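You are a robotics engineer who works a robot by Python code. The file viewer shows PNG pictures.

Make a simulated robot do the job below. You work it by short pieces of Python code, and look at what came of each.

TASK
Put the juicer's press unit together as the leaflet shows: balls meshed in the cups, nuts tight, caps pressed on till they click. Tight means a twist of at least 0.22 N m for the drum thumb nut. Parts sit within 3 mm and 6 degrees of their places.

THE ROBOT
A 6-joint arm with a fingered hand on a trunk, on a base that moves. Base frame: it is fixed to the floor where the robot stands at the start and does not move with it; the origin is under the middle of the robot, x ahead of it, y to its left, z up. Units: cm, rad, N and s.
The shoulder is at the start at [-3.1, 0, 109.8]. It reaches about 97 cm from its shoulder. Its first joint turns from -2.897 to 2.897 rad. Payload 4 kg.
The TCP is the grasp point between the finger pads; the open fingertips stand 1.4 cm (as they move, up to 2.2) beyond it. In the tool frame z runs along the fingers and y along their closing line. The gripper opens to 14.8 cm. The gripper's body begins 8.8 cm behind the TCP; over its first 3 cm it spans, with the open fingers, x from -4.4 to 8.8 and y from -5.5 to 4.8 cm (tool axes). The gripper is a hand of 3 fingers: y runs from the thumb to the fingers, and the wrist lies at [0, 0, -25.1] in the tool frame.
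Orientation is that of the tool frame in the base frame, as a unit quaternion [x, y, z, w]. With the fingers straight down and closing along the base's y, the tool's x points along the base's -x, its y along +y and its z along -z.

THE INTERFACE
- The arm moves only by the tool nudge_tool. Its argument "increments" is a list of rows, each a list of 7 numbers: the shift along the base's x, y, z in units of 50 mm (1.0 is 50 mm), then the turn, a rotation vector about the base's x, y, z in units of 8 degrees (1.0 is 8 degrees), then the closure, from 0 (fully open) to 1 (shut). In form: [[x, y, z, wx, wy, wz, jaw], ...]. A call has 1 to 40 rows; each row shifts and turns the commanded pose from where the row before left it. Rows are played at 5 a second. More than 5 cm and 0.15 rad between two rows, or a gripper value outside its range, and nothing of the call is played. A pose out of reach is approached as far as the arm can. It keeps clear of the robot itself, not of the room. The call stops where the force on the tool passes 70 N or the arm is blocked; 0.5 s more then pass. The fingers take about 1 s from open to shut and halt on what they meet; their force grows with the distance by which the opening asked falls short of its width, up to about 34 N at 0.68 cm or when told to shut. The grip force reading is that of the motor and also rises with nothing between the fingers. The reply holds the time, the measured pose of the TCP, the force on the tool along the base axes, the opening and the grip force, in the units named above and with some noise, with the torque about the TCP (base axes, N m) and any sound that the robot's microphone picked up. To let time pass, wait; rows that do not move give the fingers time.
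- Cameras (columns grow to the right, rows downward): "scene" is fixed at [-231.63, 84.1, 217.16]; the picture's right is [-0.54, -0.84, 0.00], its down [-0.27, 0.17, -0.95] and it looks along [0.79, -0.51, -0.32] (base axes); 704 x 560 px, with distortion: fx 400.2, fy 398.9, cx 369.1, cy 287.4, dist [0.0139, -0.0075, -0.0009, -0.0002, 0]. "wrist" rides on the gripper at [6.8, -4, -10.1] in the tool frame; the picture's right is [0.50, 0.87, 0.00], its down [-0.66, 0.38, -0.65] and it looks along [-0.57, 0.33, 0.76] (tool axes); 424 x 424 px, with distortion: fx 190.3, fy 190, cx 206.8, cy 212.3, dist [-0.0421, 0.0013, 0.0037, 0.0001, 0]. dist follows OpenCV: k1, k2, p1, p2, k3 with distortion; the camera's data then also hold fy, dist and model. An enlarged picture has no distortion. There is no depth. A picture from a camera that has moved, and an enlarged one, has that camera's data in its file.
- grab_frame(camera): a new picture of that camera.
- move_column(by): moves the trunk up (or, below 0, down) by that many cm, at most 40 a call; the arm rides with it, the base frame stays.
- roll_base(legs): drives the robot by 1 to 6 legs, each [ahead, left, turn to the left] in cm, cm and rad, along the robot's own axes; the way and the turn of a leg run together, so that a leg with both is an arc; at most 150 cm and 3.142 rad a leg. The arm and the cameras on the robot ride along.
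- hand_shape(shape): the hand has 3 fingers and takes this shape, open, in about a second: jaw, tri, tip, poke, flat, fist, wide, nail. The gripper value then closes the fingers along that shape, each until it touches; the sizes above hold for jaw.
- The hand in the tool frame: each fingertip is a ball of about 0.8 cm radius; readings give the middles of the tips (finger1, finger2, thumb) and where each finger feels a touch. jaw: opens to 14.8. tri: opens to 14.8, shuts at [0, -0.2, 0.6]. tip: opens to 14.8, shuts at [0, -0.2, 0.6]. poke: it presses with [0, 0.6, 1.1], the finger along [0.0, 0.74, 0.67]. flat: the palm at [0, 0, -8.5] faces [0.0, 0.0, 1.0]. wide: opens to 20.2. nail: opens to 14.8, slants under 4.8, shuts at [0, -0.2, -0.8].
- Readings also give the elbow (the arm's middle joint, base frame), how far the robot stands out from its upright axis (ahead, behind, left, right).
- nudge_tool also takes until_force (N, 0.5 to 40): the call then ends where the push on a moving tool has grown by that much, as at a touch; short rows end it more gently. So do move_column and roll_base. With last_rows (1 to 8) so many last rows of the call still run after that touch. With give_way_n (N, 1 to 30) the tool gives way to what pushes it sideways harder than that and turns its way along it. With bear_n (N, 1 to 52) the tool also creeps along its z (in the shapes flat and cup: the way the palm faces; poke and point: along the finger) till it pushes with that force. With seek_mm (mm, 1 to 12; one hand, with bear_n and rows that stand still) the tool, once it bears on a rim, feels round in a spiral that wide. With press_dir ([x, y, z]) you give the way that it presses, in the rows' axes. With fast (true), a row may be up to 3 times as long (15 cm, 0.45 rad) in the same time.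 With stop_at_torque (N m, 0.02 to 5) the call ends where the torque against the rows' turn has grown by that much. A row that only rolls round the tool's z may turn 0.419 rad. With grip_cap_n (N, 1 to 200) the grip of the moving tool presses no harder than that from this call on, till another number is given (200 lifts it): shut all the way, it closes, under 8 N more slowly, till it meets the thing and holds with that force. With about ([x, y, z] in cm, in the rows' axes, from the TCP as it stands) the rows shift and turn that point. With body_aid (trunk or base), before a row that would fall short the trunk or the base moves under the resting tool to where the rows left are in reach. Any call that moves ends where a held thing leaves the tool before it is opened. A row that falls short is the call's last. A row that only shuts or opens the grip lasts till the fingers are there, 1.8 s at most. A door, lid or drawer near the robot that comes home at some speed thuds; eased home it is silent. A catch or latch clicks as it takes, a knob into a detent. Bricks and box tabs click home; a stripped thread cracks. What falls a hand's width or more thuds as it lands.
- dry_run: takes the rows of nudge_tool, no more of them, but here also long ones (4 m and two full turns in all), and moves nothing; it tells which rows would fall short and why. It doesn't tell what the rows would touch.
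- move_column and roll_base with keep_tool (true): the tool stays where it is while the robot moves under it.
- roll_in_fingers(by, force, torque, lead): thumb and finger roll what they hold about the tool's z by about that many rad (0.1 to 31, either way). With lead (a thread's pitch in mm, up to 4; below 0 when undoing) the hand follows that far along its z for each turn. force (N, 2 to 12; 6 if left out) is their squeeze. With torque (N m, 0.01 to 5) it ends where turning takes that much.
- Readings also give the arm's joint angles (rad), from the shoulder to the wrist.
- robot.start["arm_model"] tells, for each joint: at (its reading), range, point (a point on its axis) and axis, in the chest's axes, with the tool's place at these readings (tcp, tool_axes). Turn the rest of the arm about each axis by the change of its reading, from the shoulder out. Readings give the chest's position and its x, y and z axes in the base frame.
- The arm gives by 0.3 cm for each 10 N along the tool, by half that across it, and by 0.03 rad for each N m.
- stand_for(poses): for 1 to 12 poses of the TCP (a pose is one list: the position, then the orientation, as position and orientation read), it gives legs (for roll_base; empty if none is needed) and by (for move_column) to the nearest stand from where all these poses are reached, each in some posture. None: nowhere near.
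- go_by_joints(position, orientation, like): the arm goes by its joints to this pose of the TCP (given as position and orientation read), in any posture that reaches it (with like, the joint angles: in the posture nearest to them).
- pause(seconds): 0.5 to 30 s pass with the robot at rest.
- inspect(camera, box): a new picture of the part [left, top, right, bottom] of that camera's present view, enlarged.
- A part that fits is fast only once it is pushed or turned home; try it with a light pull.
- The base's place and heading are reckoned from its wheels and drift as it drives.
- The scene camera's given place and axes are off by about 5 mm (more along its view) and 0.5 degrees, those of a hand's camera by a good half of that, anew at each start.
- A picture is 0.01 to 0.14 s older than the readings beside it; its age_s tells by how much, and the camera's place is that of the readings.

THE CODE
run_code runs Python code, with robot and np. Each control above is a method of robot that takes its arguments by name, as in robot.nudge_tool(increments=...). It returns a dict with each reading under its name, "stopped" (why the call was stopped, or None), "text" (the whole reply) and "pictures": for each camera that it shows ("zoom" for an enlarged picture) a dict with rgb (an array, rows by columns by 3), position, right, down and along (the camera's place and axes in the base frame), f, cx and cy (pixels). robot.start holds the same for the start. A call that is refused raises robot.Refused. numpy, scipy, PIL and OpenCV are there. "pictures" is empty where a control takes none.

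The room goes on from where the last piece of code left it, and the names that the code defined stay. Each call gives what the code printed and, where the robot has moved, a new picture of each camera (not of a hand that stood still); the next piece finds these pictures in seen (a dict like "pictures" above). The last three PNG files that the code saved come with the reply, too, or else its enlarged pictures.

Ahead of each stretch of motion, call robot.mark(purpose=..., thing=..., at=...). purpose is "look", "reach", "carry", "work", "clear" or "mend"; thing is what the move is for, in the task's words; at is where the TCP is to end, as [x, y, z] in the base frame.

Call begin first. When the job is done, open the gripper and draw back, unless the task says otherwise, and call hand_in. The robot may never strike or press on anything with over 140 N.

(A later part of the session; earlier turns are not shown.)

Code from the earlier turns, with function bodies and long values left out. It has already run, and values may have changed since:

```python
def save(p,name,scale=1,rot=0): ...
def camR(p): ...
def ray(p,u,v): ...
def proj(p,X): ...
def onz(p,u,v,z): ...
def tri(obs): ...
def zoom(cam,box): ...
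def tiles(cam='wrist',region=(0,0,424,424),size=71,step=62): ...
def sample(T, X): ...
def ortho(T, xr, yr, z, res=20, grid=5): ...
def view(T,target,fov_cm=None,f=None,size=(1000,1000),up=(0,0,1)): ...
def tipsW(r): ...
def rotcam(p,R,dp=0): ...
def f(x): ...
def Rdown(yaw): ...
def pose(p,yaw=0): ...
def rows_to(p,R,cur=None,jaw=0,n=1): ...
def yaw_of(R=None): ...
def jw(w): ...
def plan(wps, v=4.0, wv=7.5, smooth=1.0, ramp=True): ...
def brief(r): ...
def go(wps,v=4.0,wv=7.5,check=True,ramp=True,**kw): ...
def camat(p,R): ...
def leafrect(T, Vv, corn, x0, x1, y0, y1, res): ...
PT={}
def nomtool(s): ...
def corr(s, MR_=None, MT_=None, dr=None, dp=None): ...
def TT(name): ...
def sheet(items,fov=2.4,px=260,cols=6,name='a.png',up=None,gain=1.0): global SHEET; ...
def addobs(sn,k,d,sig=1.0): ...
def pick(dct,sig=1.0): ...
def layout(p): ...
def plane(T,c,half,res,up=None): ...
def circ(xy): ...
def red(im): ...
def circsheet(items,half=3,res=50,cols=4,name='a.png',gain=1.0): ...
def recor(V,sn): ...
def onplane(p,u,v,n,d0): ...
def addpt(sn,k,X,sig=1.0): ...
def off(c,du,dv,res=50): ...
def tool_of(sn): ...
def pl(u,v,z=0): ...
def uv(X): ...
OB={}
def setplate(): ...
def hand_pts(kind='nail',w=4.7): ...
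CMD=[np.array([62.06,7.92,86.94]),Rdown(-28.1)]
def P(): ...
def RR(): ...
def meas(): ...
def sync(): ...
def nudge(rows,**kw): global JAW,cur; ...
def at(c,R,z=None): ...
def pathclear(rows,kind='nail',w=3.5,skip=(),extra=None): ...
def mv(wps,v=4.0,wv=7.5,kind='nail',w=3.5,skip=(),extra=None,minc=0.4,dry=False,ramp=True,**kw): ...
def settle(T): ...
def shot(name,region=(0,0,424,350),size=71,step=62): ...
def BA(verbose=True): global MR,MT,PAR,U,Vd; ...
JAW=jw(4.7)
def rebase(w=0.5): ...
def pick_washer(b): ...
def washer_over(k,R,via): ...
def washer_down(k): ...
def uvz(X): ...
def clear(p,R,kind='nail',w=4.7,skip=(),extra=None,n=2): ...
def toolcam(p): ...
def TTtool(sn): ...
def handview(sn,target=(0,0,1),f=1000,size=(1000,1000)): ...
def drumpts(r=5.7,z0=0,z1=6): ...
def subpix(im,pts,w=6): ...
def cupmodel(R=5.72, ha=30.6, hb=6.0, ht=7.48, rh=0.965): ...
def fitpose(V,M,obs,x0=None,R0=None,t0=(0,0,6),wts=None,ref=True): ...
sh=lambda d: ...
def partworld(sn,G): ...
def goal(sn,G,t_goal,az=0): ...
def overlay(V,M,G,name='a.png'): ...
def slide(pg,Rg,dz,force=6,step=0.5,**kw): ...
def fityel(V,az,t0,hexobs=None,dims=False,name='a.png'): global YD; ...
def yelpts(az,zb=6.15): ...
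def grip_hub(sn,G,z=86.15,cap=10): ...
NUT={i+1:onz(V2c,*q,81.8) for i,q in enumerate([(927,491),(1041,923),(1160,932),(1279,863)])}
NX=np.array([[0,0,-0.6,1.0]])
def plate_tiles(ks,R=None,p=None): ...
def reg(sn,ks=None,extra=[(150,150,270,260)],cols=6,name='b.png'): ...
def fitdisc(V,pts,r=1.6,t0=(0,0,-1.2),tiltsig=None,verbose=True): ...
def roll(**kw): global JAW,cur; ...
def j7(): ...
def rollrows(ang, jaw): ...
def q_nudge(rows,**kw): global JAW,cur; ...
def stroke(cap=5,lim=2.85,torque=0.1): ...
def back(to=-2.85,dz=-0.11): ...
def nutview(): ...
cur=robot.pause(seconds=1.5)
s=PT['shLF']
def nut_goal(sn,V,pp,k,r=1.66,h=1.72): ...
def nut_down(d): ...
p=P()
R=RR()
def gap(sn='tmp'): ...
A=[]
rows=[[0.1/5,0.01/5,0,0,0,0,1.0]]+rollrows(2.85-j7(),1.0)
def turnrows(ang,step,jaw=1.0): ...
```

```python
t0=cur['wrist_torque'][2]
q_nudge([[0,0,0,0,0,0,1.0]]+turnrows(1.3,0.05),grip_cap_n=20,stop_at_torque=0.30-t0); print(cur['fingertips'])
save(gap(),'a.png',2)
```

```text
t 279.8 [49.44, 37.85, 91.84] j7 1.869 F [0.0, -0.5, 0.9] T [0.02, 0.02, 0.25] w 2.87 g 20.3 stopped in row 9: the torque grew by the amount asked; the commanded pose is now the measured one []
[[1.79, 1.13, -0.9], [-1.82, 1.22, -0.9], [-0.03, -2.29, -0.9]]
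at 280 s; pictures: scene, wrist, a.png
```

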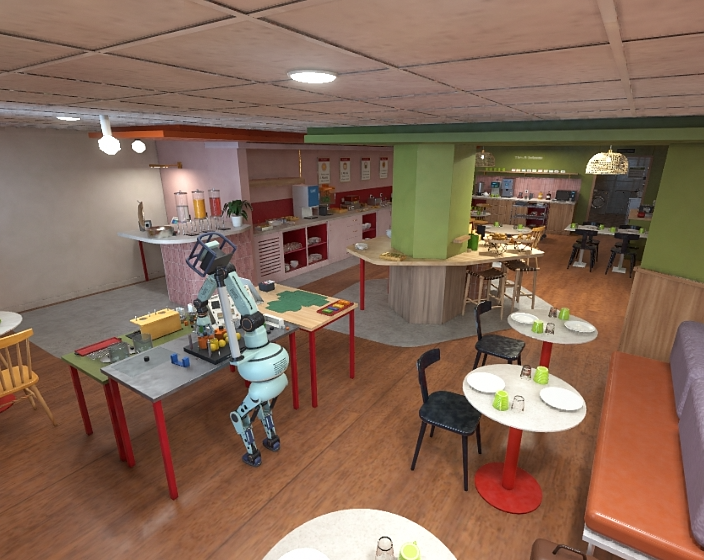

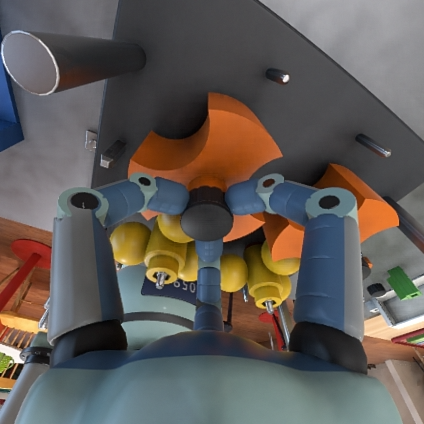

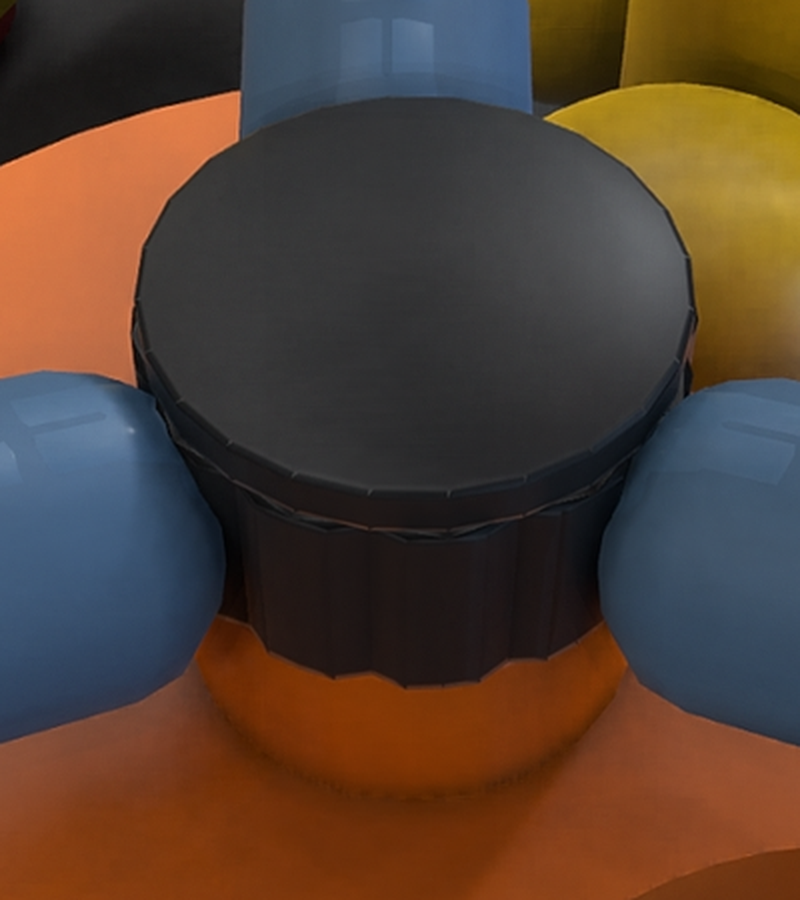

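```python
q_nudge(turnrows(0.08,0.04),stop_at_torque=0.12)
def nut_leave(k):
    p=P(); robot.mark(purpose='clear',thing='thumb nut',at=[p[0],p[1],95])
    q_nudge([[0,0,0,0,0,0,jw(4.3)]]); OB['n'+k[2:]]=(*PT[k][:2],1.7,93.45); rebase(0.5); CMD[1]=Rdown(yaw_of(meas()[1]))
nut_leave('shLF'); print(yaw_of())
for i in(3,4): print(i,[(y,)+clear([*NUT[i][:2],80.15],Rdown(y),w=4.3,skip=('nut3','nut%d'%i),n=1)[0] for y in range(-60,41,5)])
```

```text
t 280.5 [49.43, 37.84, 91.84] j7 1.941 F [-0.1, 1.1, 0.1] T [-0.01, 0.02, 0.37] w 2.91 g 20.4  []
t 281.5 [49.43, 37.84, 91.84] j7 1.95 F [-0.1, -0.1, 0.1] T [0.02, 0.01, -0.03] w 4.68 g 0.0  []
-164.25817453194273
3 [(-60, 0.01, 'nut4'), (-55, 0.21, 'nut4'), (-50, 0.48, 'nut4'), (-45, 0.8, 'nut4'), (-40, 0.84, 'green2f'), (-35, 0.63, 'green2f'), (-30, 0.56, 'green2f'), (-25, 0.65, 'green2f'), (-20, 0.89, 'green2f'), (-15, 1.23, 'green2f'), (-10, 1.65, 'green2f'), (-5, 2.13, 'green2f'), (0, 2.63, 'green2f'), (5, 2.43, 'nut4'), (10, 2.03, 'nut4'), (15, 1.63, 'nut4'), (20, 1.25, 'nut4'), (25, 0.89, 'nut4'), (30, 0.56, 'nut4'), (35, 0.28, 'nut4'), (40, 0.05, 'nut4')]
4 [(-60, -0.86, 'tray'), (-55, -0.52, 'tray'), (-50, -0.14, 'tray'), (-45, 0.27, 'tray'), (-40, 0.71, 'tray'), (-35, 1.17, 'tray'), (-30, 0.63, 'tray'), (-25, 0.11, 'tray'), (-20, -0.36, 'tray'), (-15, -0.72, 'tray'), (-10, -1.04, 'tray'), (-5, -1.32, 'tray'), (0, -1.56, 'tray'), (5, -1.76, 'tray'), (10, -1.91, 'tray'), (15, -2.01, 'tray'), (20, -2.07, 'tray'), (25, -2.08, 'tray'), (30, -2.04, 'tray'), (35, -1.95, 'tray'), (40, -1.82, 'tray')]
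at 282 s; pictures: scene, wrist
```

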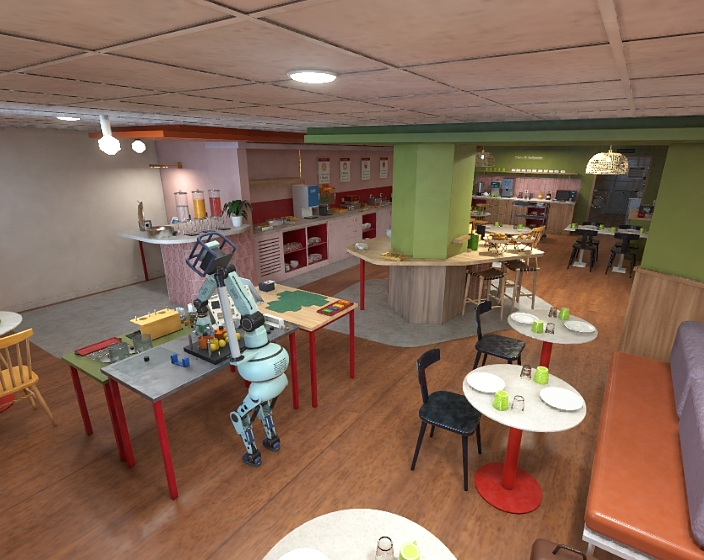

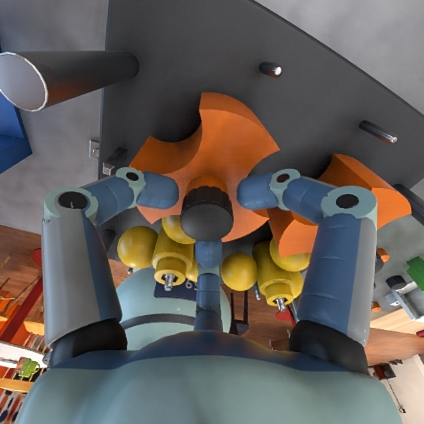

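```python
c=NUT[3]; p=P(); OB.pop('nut3'); R=Rdown(2)
robot.mark(purpose='reach',thing='thumb nut',at=[c[0],c[1],80.15])
mv([((p[0],p[1],94.6),Rdown(-157),jw(4.3)),((49.8,32,96),Rdown(-135)),((51.8,4,95.5),Rdown(-45)),((c[0]-0.3,c[1]+1.5,88),Rdown(-7)),((c[0],c[1],84),R),((c[0],c[1],80.2),R)],v=3.5,wv=8.2,w=4.4,skip=('shLF','dLF','dLFh','nLF'))
nudge([[0,0,0,0,0,0,1.0]],grip_cap_n=6); print(cur['fingertips'])
assert 2.8<cur['grip_width']<3.4
rebase(0.4); p=P(); s=PT['shLN']; R=Rdown(80)
robot.mark(purpose='carry',thing='thumb nut',at=[s[0],s[1],92.2])
mv([((p[0],p[1],83),None),((p[0]-0.5,p[1]+2,90),Rdown(10)),((50.5,0,96),Rdown(22)),((41.5,29,96),R),((s[0],s[1],94.8),R),((s[0],s[1],93.5),R)],v=2.3,wv=5,w=3.1,extra=NX,skip=('shLN',))
reg('n3h')
Hb=handview('n3h',(0,0,-0.2),f=2000,size=(800,900)); save(Hb,'a.png')
```

```text
clear [(2.27, 'nRF', [50.4, 23.3, 95.8]), (2.64, 'dLN', [49.3, 37.8, 92.6]), (2.68, 'nut4', [52.9, -9.4, 80.2])] rows 23
t 286.5 p [52.93, -9.18, 80.03] yaw 1.7 tilt [0.002 0.   ] F [0.2, 0.6, 0.2] T [0.0, 0.02, 0.0] w 4.27 g 0.1  
    joints allow a turn about the tool's z of: [5.411, -0.524]
    meas-cmd [ 0.04  0.2  -0.17] [ 0.   -0.11 -0.28]
t 287.7 p [52.94, -9.17, 80.07] yaw 1.6 tilt [0.004 0.   ] F [-0.2, -0.1, 0.3] T [-0.01, 0.02, 0.02] w 3.1 g 4.5  
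    mean force: [-0.05, 0.06, -0.04]
    touch: [[1.43, 0.7, -0.81], [-1.34, 0.82, -0.98], [-0.11, -1.7, -0.95]]
    joints allow a turn about the tool's z of: [5.411, -0.524]
    meas-cmd [ 0.05  0.21 -0.13] [ 0.   -0.23 -0.4 ]
[[2.02, 1.18, -0.92], [-2.07, 1.08, -0.91], [0.0, -2.29, -0.91]]
clear [(1.28, 'postRN', [46.8, 12.0, 96.0]), (1.4, 'dLNh', [39.9, 33.9, 93.5]), (2.71, 'shRN', [44.0, 20.8, 96.0])] rows 26
t 293.3 p [40.19, 33.99, 93.29] yaw 79.8 tilt [0.002 0.001] F [-0.6, -0.2, -0.3] T [0.03, 0.04, 0.02] w 3.01 g 5.8  
    touch: [[1.53, 0.71, -0.94], [-1.43, 0.82, -0.91], [-0.16, -1.68, -0.85]]
    joints allow a turn about the tool's z of: [5.236, -0.698]
    meas-cmd [ 0.25  0.12 -0.21] [ 0.07 -0.09 -0.23]
at 293 s; pictures: scene, wrist, b.png, a.png
```

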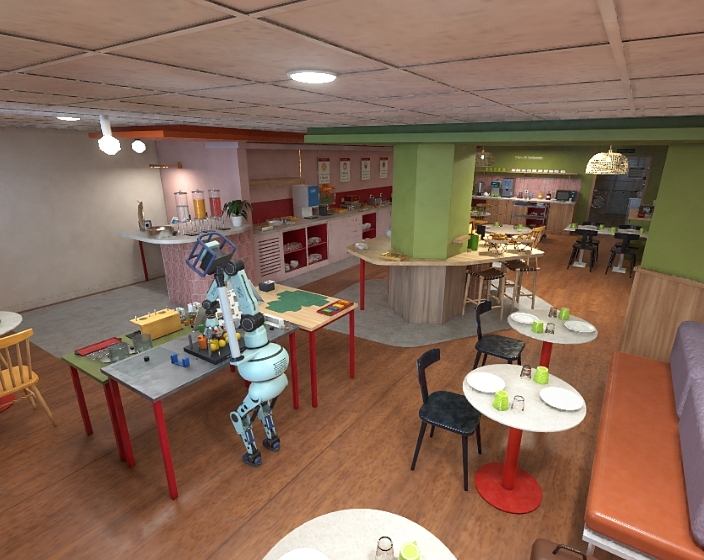

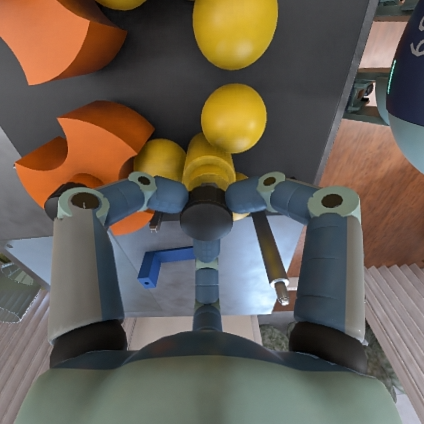

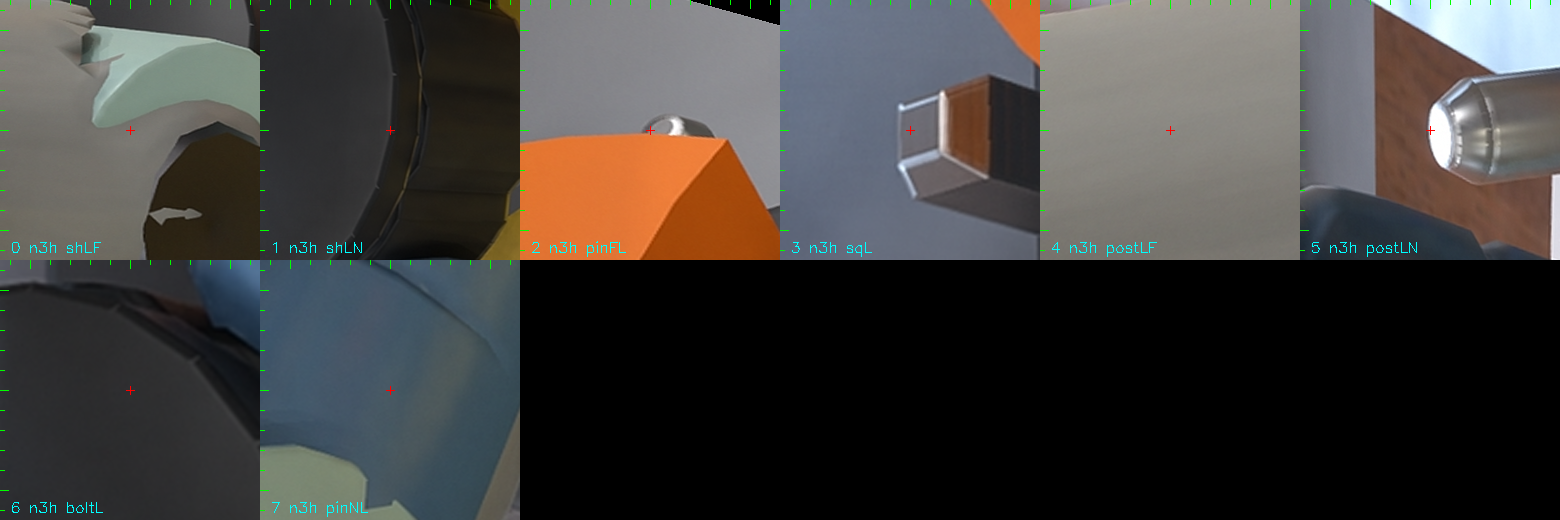

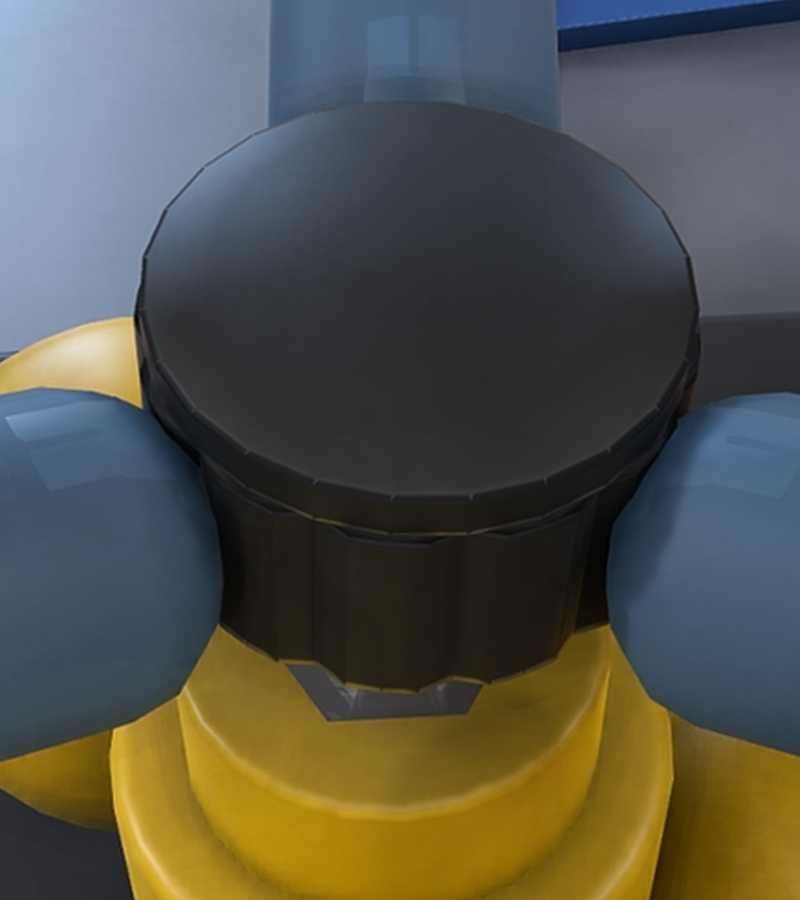

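```python
pick({3:(921,130),5:(1440,137)}); pick({2:(666,129)},2); BA(False)
d,dt=nut_goal('n3h',Hb,[(398,100),(466,104),(533,119),(590,146),(636,182),(670,223),(692,260),(696,312),(687,363),(659,411),(611,452),(546,481),(471,496),(393,497),(316,483),(246,454),(194,411),(159,362),(143,311),(144,259),(165,208),(206,166),(262,131),(328,110)],'shLN'); print(d,dt)
def hexcheck(sn,V,a,b,k):
    p,M=tool_of(sn); W=dict(rotcam(V,M),position=p+M@V['position']); A_,B_=onz(W,*a,91.7),onz(W,*b,91.7); m=(A_+B_)/2; e=B_-A_; n=np.array([-e[1],e[0],0]); n/=np.linalg.norm(n)
    if n@(m-W['position'])<0: n=-n
    print('side',np.linalg.norm(e).round(3),'hub centre - stud',(m+0.836*n-PT[k])[:2].round(3))
hexcheck('n3h',Hb,(329,721),(467,714),'shLN')
def nut_down(d):
    assert np.linalg.norm(d[:2])<0.4
    p=P()+[d[0],d[1],0]; R=RR()
    rows=[[d[0]/5,d[1]/5,min(0,0.2+d[2])/5,0,0,0,1.0]]+[[0,0,-0.15/5,0,0,0,1.0]]*9
    nudge(rows,until_force=4.5); CMD[0]=np.array([p[0],p[1],CMD[0][2]]); CMD[1]=R
nut_down(d); save(gap(),'a.png',2)
```

```text
MR deg [ 0.26 -0.07  0.31] [0.03 0.03 0.08] MT [ 0.321 -0.087 -0.095] [0.027 0.025 0.061] rms 0.018 worst [(0.043, ('s0', 'sqR')), (0.055, ('s0', 'pinFL')), (0.07, ('s0', 'postRF'))]
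x0,y0,th 47.352 29.666 23.5 [0.027 0.026 0.001]
tilt [-1.4  1.3] [0.2 0.2] c [-0.184 -0.033 -1.603] [0.012 0.007 0.014] res [ 0.2  0.3  1.8  0.6 -1.3 -1.7  1.5 -1.4  0.1  1.3  1.2 -0.3 -1.4 -0.9
  0.3  1.7 -0.2 -0.7 -0.8  0.4  1.5 -0.4 -0.3 -1.6]
bottom [40.04 34.07 93.2 ] axis [1.6 0.9] tool [40.02 33.93 93.32] stud [39.96 33.88 92.92]
[-0.08005728 -0.19656107 -0.28273161] [-0.06373888 -0.05033723 -0.39830558]
side 0.953 hub centre - stud [ 0.023 -0.021]
t 296.0 p [39.77, 33.81, 92.21] yaw 79.7 tilt [0.002 0.001] F [-0.9, 1.1, 2.0] T [-0.03, -0.02, 0.01] w 3.04 g 6.1 STOP stopped in row 10: the force on the tool changed by as much as was asked; the commanded pose now lies on the row's line, as far along as the tool got
    touch: [[1.48, 0.66, -0.89], [-1.5, 0.76, -0.9], [-0.07, -1.74, -0.89]]
    joints allow a turn about the tool's z of: [5.236, -0.698]
    stopped in row 10: the force on the tool changed by as much as was asked; the commanded pose now lies on the row's line, as far along as the tool got
at 296 s; pictures: scene, wrist, a.png
```

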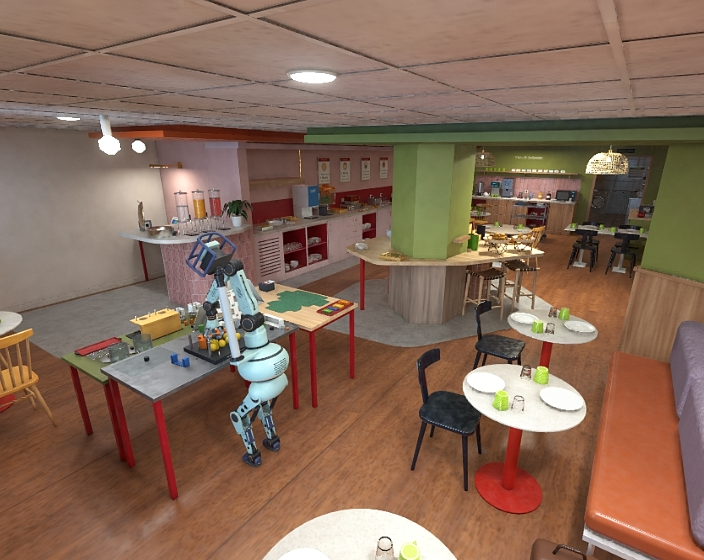

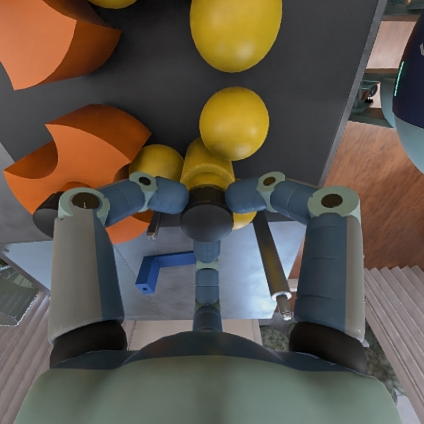

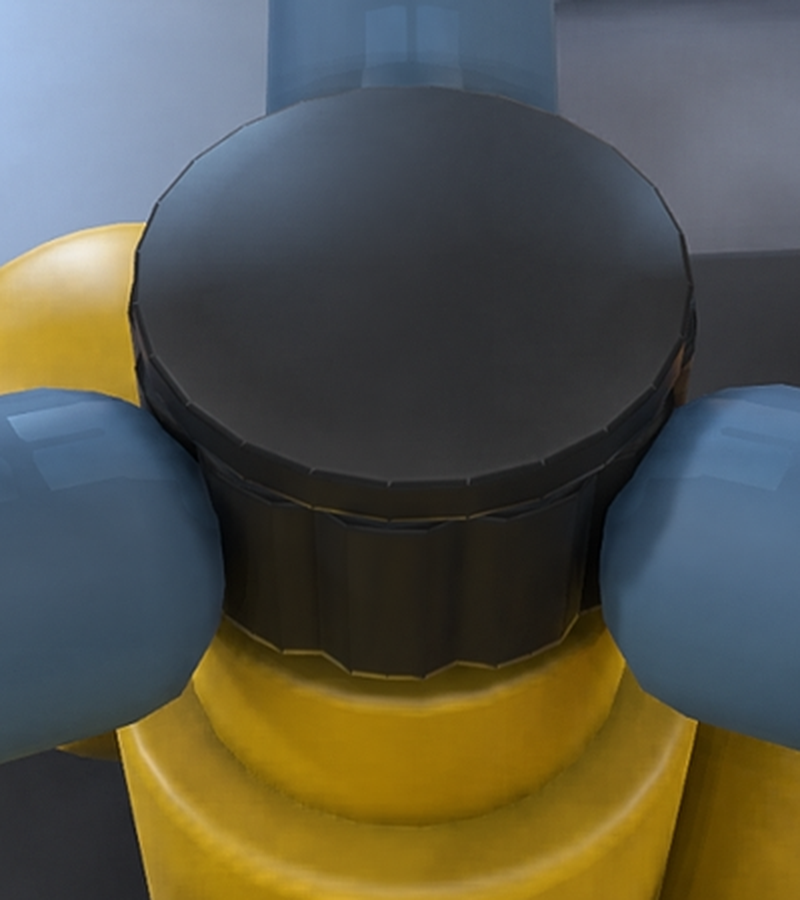

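```python
import inspect as _i
print(P(),yaw_of(RR()) if True else '',j7(),JAW)
print(CMD)
```

```text
[39.85606681 33.6731967  92.21      ] 80.00000000000001 -2.204 1.0
[array([39.85606681, 33.6731967 , 92.21      ]), Rotation.from_matrix(array([[-0.17364818, -0.98480775,  0.        ],
                            [-0.98480775,  0.17364818,  0.        ],
                            [-0.        ,  0.        , -1.        ]]))]
at 296 s; pictures: none, as the robot has not moved
```

```python
k='shLN'; print(PT[k], P(), meas()[0])
d=PT[k][:2]-P()[:2]; print(d)
robot.mark(purpose='work',thing='thumb nut',at=[PT[k][0],PT[k][1],91.8])
q_nudge([[d[0]/5,d[1]/5,0,0,0,0,1.0]]+rollrows(2.85-j7(),1.0),grip_cap_n=6,stop_at_torque=0.12)
ims=[gap()]
from PIL import Image
Image.fromarray(np.hstack(ims)).save('g.png')
```

```text
[39.95816823 33.8779767  92.92163765] [39.85606681 33.6731967  92.21      ] [39.77 33.81 92.21]
[0.10210142 0.20478001]
t 299.8 [40.06, 33.88, 92.22] j7 2.843 F [-1.2, 0.1, 0.0] T [0.02, 0.0, 0.03] w 2.98 g 4.6  []
at 300 s; pictures: scene, wrist, g.png
```

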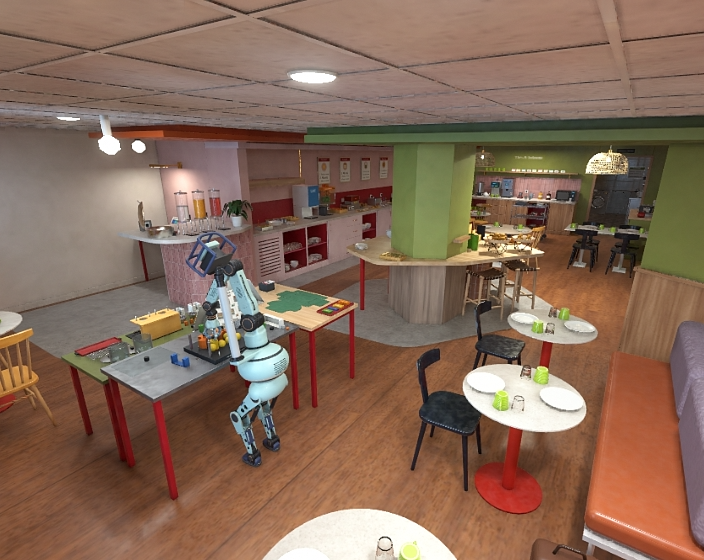

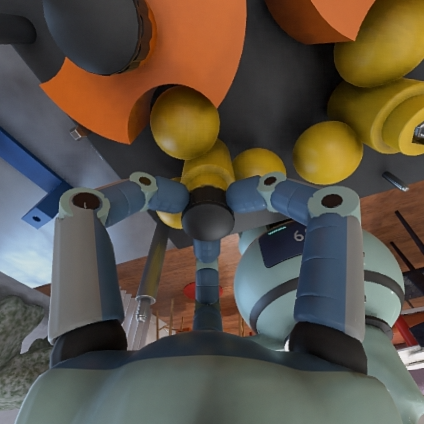

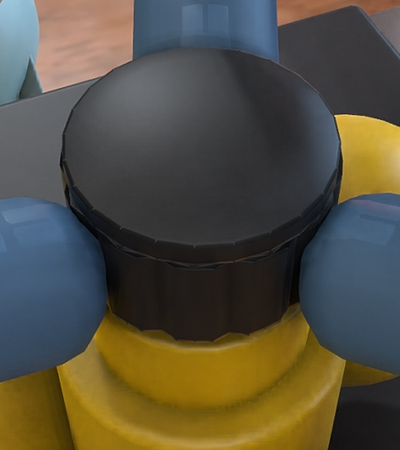

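```python
for dz in (0.05,-0.1,-0.1):
    back(dz=dz)
    s=stroke(cap=6,torque=0.12)
    ims.append(gap())
    if s: break
Image.fromarray(np.hstack(ims)).save('g.png')
```

```text
t 304.1 [39.9, 33.9, 92.23] j7 -2.859 F [0.5, 1.1, 0.7] T [0.03, 0.01, -0.05] w 3.83 g 0.1  []
t 308.5 [39.87, 33.87, 92.23] j7 2.852 F [-0.2, -0.4, -2.1] T [-0.01, 0.04, 0.06] w 3.01 g 6.1  []
t 313.4 [39.87, 33.92, 92.2] j7 -2.841 F [0.0, 0.1, 0.3] T [-0.01, 0.03, 0.02] w 3.83 g 0.1  []
t 317.3 [40.03, 33.89, 92.05] j7 2.838 F [-1.9, -2.6, -0.5] T [0.0, 0.01, 0.03] w 3.05 g 6.1  []
t 321.6 [40.09, 33.93, 92.05] j7 -2.852 F [-0.3, -0.9, 0.1] T [0.03, 0.0, -0.02] w 3.9 g 0.1  []
t 325.9 [40.01, 33.88, 91.99] j7 2.861 F [-1.5, -3.5, -0.3] T [0.02, -0.02, 0.02] w 3.02 g 5.6  []
at 326 s; pictures: scene, wrist, g.png
```

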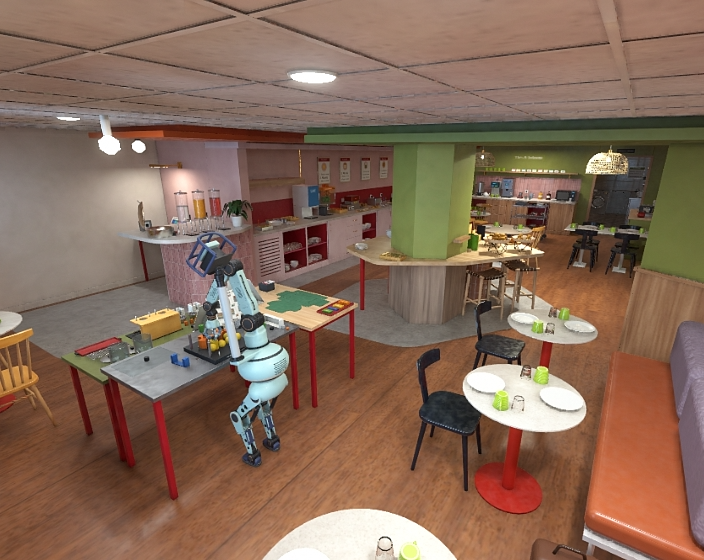

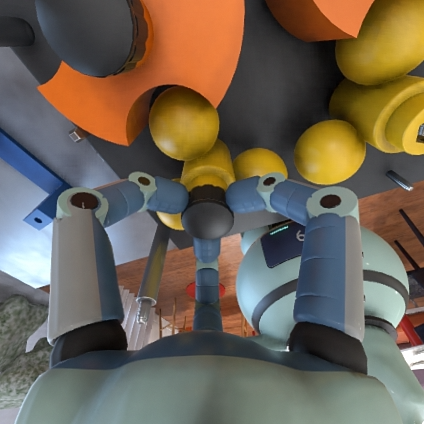

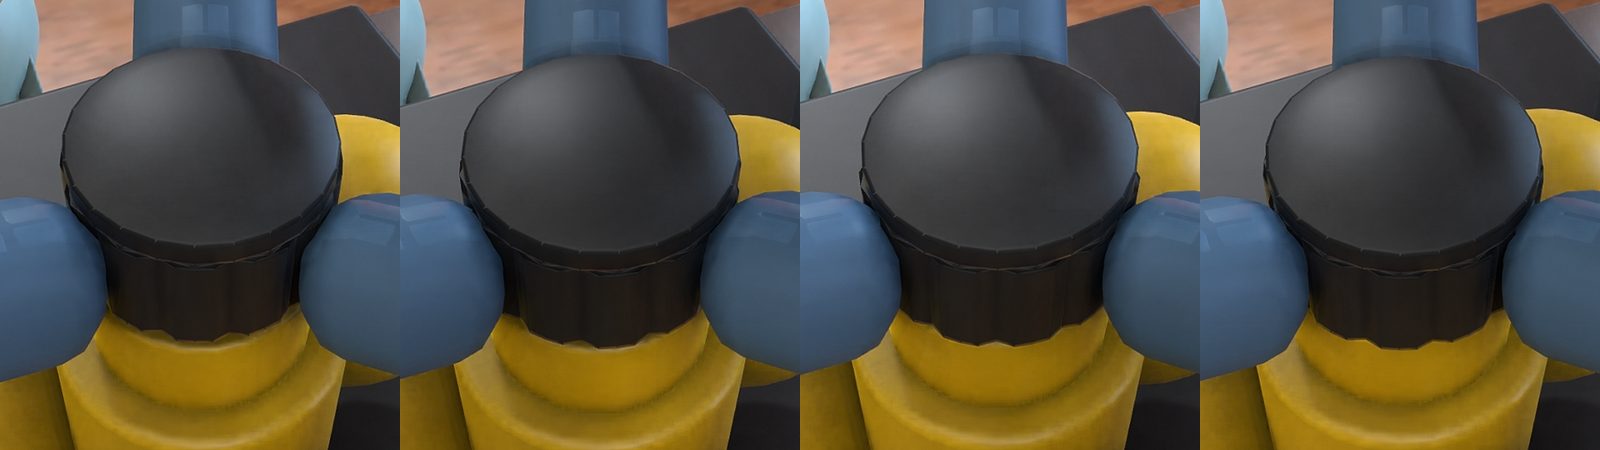

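```python
back(dz=-0.05)
q_nudge([[-0.03/5,-0.06/5,0,0,0,0,1.0]]+turnrows(5.2,0.26),grip_cap_n=7,stop_at_torque=0.1)
Image.fromarray(np.hstack([gap()])).save('g.png')
```

```text
t 330.1 [40.05, 33.99, 92.06] j7 -2.852 F [0.7, 0.9, 0.7] T [0.01, 0.02, 0.01] w 4.05 g 0.0  []
t 334.3 [40.06, 33.92, 92.05] j7 1.087 F [0.0, 1.3, -0.7] T [-0.02, -0.05, 0.06] w 3.01 g 7.2 stopped in row 17: the torque grew by the amount asked; the commanded pose is now the measured one []
at 334 s; pictures: scene, wrist, g.png
```

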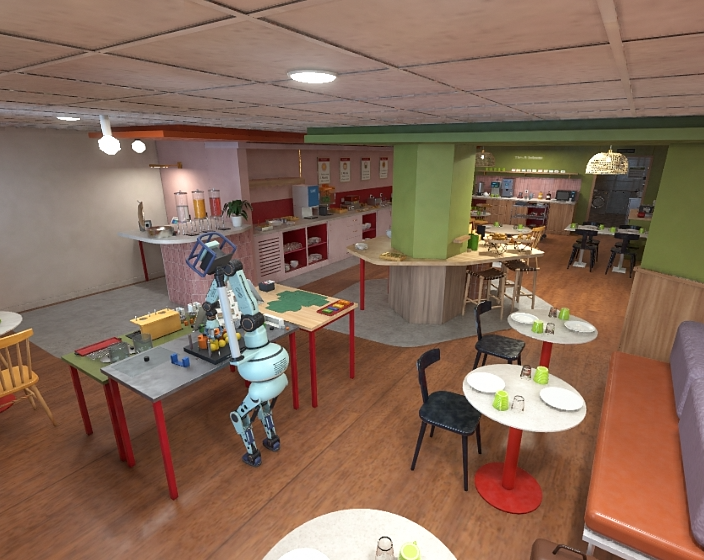

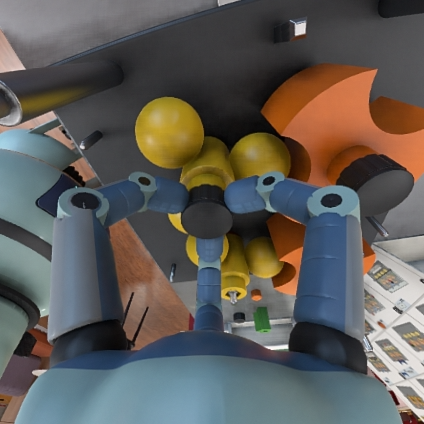

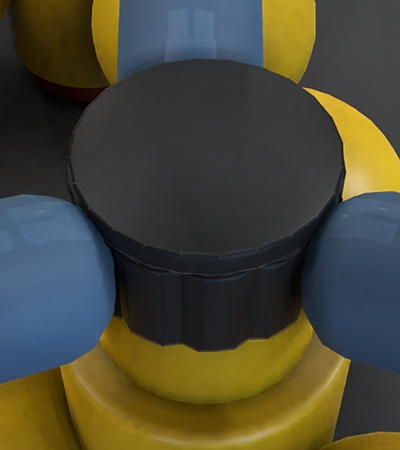

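```python
q_nudge([[0,0,0,0,0,0,1.0]]+turnrows(1.3,0.05),grip_cap_n=20,stop_at_torque=0.27)
print(cur['text'])
Image.fromarray(np.hstack([gap()])).save('g.png')
```

```text
t 340.4 [40.08, 33.91, 92.03] j7 1.655 F [0.6, 1.0, -0.3] T [-0.04, -0.02, 0.29] w 2.85 g 20.3 stopped in row 14: the torque grew by the amount asked; the commanded pose is now the measured one []
time_s: 340.4
position: [40.08, 33.91, 92.03]
orientation: [0.945, 0.327, -0.004, 0.001]
contact_force: [0.6, 1.0, -0.3]
wrist_torque: [-0.04, -0.02, 0.29]
grip_width: 2.85
grip_force: 20.3
shape: nail
fingertips: [[1.76, 1.0, -0.83], [-1.96, 1.23, -0.86], [0.03, -2.21, -0.94]]
touch: [[1.2, 0.93, -0.59], [-1.64, 0.62, -0.49], [0.15, -1.66, -0.6]]
joint angles: [-0.272, 0.084, 0.0, 2.398, -0.08, 0.518, 1.655]
elbow: [25.14, 20.12, 145.33]
joints allow a turn about the tool's z of: [1.222, -4.538]
trunk travel left (down, up): [-25.0, 6.7]
robot x, y, heading: [17.83, 15.21, 0.41]
stands out: [36.5, 29.3, 34.9, 26.0]
chest position: [12.09, 12.52, 110.14]
chest axes: [[0.9051, 0.3963, -0.1542], [-0.4011, 0.916, 0.0], [0.1413, 0.0619, 0.988]]
stopped in row 14: the torque grew by the amount asked; the commanded pose is now the measured one
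at 340 s; pictures: scene, wrist, g.png
```

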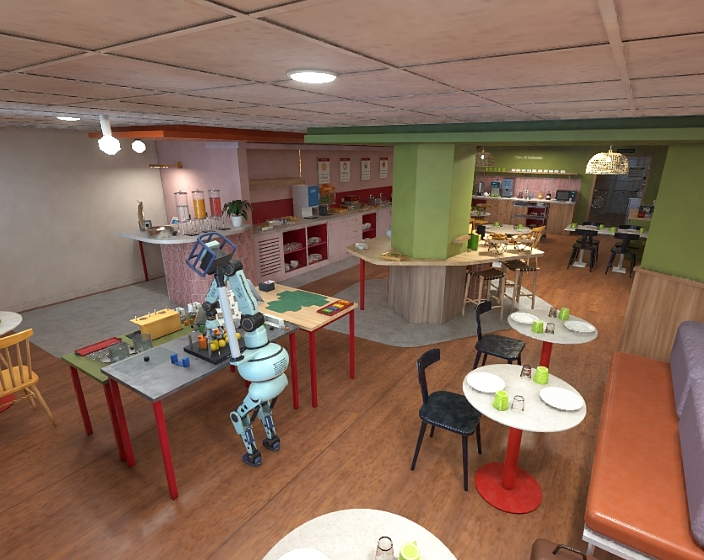

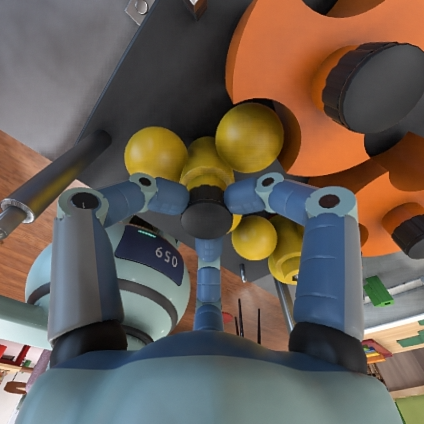

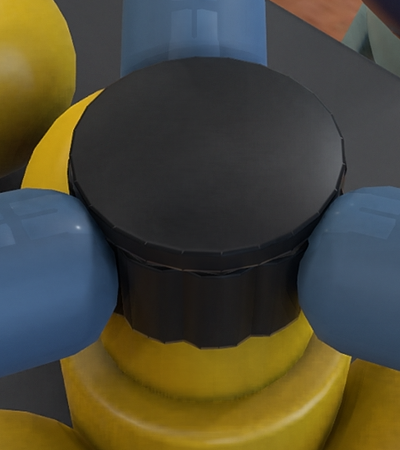

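```python
nut_leave('shLN')
print(P(),yaw_of(RR()),j7(),NUT[4],OB.keys())
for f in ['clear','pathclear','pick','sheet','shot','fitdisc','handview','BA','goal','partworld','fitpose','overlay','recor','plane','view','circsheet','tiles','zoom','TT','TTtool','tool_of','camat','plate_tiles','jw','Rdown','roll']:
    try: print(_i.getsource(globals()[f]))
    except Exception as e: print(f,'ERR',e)
```

```text
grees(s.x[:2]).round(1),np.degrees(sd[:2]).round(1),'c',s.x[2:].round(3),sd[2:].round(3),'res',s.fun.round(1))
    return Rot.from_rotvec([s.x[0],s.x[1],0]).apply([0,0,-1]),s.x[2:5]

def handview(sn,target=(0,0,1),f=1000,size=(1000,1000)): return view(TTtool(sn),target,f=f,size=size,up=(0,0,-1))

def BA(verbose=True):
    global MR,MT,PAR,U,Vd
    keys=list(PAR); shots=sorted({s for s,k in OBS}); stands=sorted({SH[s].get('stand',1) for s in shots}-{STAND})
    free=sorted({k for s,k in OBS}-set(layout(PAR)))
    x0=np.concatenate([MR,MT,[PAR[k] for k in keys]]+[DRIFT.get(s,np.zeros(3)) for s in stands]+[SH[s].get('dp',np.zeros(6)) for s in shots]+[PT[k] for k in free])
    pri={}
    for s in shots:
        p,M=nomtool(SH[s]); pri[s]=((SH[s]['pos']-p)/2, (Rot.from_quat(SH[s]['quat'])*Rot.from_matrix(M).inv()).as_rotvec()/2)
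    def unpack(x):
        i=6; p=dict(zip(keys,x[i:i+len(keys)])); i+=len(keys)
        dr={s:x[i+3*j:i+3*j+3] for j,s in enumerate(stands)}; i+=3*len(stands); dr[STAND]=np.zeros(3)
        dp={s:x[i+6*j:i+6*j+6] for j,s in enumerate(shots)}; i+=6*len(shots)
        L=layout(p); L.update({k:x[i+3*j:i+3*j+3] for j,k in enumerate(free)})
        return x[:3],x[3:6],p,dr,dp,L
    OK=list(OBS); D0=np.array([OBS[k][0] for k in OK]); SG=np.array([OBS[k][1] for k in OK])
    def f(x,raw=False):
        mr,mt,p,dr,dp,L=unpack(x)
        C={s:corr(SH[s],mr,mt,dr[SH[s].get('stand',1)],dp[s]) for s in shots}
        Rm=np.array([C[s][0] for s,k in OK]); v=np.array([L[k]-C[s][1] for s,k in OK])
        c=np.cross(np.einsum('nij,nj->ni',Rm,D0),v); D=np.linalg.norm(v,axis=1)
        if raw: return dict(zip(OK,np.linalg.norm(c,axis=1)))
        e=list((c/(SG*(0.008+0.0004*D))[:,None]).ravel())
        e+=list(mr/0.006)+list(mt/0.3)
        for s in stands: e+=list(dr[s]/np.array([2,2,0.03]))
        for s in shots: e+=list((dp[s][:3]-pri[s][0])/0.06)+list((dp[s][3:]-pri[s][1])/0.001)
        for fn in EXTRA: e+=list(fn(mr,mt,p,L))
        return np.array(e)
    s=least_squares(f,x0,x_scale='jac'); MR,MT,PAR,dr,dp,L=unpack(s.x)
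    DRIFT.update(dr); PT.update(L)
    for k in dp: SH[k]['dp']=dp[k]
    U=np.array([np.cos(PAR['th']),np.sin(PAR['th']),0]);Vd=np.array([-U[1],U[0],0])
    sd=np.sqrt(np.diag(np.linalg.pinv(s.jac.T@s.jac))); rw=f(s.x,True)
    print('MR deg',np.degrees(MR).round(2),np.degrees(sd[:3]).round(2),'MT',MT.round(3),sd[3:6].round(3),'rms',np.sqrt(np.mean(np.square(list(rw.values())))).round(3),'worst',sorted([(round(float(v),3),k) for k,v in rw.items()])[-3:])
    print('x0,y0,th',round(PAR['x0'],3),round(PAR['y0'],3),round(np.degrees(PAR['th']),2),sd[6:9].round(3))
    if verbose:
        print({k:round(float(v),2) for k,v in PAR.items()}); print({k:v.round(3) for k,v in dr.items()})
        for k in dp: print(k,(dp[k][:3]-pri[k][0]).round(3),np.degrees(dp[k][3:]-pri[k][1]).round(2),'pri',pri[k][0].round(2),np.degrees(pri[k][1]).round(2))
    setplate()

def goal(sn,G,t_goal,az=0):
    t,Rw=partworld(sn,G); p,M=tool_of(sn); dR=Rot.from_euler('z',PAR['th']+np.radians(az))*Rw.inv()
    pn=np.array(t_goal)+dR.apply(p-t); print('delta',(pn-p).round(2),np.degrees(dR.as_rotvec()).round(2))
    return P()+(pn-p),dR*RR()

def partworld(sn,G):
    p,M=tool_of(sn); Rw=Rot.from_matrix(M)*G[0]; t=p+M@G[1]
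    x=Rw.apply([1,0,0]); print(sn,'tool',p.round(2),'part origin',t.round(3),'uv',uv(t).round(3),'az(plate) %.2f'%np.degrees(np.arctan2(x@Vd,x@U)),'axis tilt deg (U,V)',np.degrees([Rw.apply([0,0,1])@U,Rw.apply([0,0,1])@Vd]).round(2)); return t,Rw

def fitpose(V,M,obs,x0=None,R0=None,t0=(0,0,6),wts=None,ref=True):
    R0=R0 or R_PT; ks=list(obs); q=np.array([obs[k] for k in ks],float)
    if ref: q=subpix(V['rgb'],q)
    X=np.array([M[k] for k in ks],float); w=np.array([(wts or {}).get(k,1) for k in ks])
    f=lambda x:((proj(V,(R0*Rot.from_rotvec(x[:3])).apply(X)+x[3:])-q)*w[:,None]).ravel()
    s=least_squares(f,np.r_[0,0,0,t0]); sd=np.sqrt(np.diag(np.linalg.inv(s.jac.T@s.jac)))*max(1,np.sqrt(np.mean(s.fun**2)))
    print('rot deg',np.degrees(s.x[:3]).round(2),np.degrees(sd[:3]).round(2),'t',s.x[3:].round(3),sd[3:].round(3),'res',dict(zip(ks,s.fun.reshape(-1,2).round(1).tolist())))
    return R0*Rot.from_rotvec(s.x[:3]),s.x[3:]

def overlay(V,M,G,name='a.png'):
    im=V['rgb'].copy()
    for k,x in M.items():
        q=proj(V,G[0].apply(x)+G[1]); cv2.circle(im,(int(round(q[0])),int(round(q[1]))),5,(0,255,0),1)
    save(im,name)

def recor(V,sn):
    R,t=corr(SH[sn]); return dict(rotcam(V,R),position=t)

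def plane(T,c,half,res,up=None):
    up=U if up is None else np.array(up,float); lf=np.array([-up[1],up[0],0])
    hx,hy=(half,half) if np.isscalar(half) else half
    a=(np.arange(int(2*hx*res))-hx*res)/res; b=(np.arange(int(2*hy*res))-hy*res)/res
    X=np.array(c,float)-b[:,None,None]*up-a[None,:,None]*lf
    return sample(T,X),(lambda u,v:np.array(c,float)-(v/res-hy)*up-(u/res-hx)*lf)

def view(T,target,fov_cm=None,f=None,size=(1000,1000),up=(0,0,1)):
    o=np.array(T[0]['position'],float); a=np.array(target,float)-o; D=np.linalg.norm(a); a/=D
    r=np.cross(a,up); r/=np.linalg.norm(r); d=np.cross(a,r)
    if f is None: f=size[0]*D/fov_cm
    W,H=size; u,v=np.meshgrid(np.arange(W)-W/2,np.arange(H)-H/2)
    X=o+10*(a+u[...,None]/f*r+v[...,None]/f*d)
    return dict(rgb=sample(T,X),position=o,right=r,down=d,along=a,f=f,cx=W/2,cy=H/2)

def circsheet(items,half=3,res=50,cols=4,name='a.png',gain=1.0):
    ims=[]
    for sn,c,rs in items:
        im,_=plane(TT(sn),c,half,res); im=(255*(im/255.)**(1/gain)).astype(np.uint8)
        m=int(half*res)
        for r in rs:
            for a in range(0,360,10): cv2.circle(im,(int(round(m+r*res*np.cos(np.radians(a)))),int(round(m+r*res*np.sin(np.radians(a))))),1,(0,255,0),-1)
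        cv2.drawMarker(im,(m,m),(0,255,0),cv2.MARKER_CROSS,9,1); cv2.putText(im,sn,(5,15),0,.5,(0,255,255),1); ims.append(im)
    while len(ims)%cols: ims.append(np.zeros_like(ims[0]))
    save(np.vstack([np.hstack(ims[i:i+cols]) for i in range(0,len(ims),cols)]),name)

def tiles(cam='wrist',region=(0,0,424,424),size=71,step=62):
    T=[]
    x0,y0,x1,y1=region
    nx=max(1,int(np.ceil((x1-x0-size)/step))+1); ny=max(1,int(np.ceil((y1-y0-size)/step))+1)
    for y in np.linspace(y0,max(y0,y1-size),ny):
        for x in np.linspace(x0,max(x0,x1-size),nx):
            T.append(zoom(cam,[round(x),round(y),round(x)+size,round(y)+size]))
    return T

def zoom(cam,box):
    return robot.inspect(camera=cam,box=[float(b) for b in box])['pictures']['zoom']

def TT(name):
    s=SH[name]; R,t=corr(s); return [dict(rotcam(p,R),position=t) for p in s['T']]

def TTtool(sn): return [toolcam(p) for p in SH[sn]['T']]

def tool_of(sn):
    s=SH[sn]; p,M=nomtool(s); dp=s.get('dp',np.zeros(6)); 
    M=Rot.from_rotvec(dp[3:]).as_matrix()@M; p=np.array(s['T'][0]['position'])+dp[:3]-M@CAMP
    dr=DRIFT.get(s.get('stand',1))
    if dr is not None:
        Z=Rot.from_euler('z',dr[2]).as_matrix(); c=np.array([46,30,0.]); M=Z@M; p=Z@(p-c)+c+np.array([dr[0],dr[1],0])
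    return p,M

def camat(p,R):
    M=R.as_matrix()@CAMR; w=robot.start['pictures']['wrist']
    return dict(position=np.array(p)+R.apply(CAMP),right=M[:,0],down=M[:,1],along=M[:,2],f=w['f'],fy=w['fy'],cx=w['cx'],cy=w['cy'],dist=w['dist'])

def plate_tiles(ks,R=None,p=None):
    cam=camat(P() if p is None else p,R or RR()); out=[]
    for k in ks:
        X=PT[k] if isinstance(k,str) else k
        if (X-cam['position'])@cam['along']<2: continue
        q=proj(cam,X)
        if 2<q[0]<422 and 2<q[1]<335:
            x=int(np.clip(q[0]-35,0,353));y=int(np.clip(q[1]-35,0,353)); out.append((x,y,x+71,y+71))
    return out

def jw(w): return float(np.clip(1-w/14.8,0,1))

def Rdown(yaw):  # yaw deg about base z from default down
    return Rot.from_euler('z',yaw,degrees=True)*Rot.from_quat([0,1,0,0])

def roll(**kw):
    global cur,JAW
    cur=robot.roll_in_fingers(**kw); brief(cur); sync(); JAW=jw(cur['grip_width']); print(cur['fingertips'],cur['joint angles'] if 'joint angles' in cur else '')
at 342 s; pictures: scene, wrist
```

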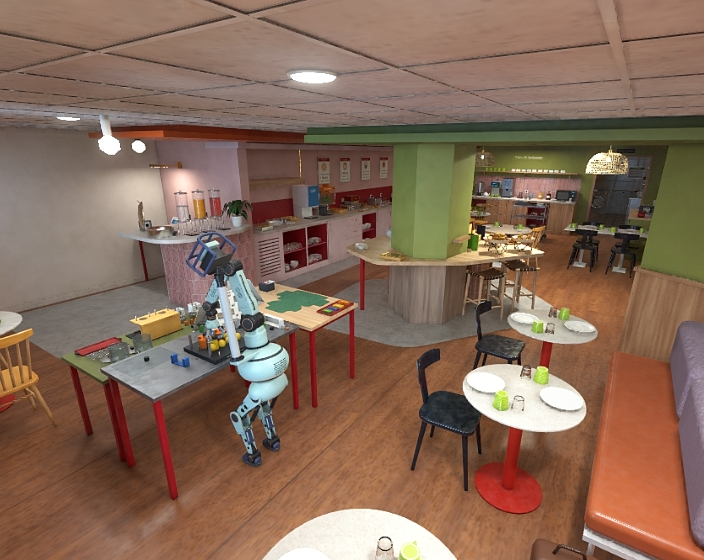

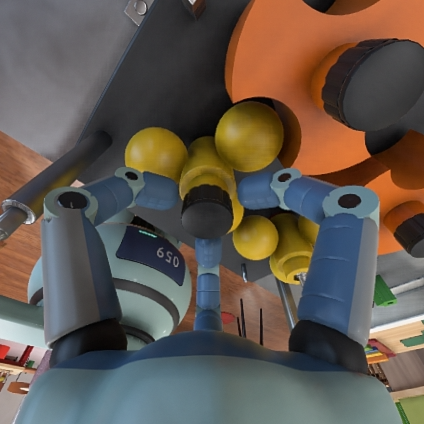

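```python
print(P(),yaw_of(RR()),j7(),NUT[4]); 
for k,v in OB.items(): print(k,np.round(v,2))
```

```text
[39.98908412 33.85398835 92.02      ] -142.44232277434742 1.662 [ 58.35694048 -13.86136714  81.8       ]
shLF [49.31 37.95  1.   92.92]
shRF [54.75 25.45  1.   92.92]
shLN [39.96 33.88  1.   92.92]
shRN [45.39 21.39  1.   92.92]
postLF [50.26 47.86  0.9  94.6 ]
postRF [62.64 19.39  0.9  96.4 ]
postLN [30.98 39.47  0.9  96.4 ]
postRN [43.35 11.    0.9  94.6 ]
pinFL [57.75 40.19  0.6  87.38]
pinFR [62.14 30.09  0.6  87.38]
pinNL [28.98 34.02  0.6  86.57]
pinNR [38.01 13.26  0.6  86.57]
sqL [43.39 44.32  0.6  87.4 ]
sqR [55.36 16.77  0.6  87.4 ]
plate [46.8  29.43  0.41 17.5  17.4  83.4 ]
nut4 [ 58.36 -13.86   1.65  81.8 ]
cap1 [58.04  0.56  1.25 81.9 ]
cap2 [ 51.33 -24.8    1.25  81.9 ]
green2 [63.33 -9.01  0.27  1.25  1.3  85.6 ]
green1 [83.8 34.4  2.  85.6]
sieve [77.4   2.4   0.41  0.3   9.6  87.5 ]
blue [37.6  57.9   0.54  6.8   2.   86.  ]
dRF [54.71 25.45  5.75 90.25]
dRFh [54.71 25.45  1.6  91.7 ]
dLF [49.27 37.94  5.75 90.25]
dLFh [49.27 37.94  1.6  91.7 ]
dLN [39.93 33.87  7.   89.9 ]
dLNh [39.93 33.87  1.6  91.7 ]
dRN [45.36 21.38  7.   89.9 ]
dRNh [45.36 21.38  1.6  91.7 ]
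tray [ 66.83 -18.56   0.41  10.1    2.4   87.1 ]
traylug [ 66.75 -18.38   0.41  12.7    1.3   82.3 ]
green2f [61.72 -9.44  0.9  85.5 ]
sieveh [77.44  2.42  0.41  0.6   2.3  90.  ]
sievef [77.23  2.27  0.41  1.7   6.1  82.  ]
nRF [54.73 25.44  1.7  93.45]
nLF [49.29 37.94  1.7  93.45]
nLN [39.96 33.88  1.7  93.45]
at 342 s; pictures: none, as the robot has not moved
```

```python
n4=NUT[4]; p=P()
robot.mark(purpose='reach',thing='thumb nut',at=[n4[0],n4[1],80.2])
wps=[([p[0],p[1],95.5],None,jw(4.3)),([p[0]+3,p[1]-6,99],Rdown(-125),None),([50,8,99],Rdown(-75),None),([n4[0],n4[1]+1,92],Rdown(-38),None),([n4[0],n4[1],86],Rdown(-35),None)]
rows=mv(wps,w=4.3,skip=('nLN','shLN','dLNh'),dry=True)
print(clear([n4[0],n4[1],80.2],Rdown(-35),'nail',4.3,skip=('nut4',),n=3))
mv(wps,w=4.3,skip=('nLN','shLN','dLNh'))
shot('n4a')
circsheet([('n4a',n4,[1.66])],half=4,res=60,cols=1,gain=1.5)
```

```text
clear [(2.0, 'tray', [58.4, -13.9, 86.0]), (2.95, 'dLN', [40.0, 33.9, 93.0]), (2.96, 'dLF', [40.0, 33.9, 93.0])] rows 19
every row is in reach
[(1.17, 'tray'), (2.53, 'traylug'), (2.67, 'green2')]
clear [(2.0, 'tray', [58.4, -13.9, 86.0]), (2.95, 'dLN', [40.0, 33.9, 93.0]), (2.96, 'dLF', [40.0, 33.9, 93.0])] rows 19
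t 345.8 p [58.47, -13.86, 86.0] yaw -35.0 tilt [ 0.005 -0.004] F [-0.5, 0.6, 0.1] T [-0.01, -0.01, -0.02] w 4.25 g 0.0  
    joints allow a turn about the tool's z of: [4.712, -1.222]
    meas-cmd [0.11 0.   0.  ] [-0.21 -0.29 -0.02]
at 346 s; pictures: scene, wrist, a.png
```

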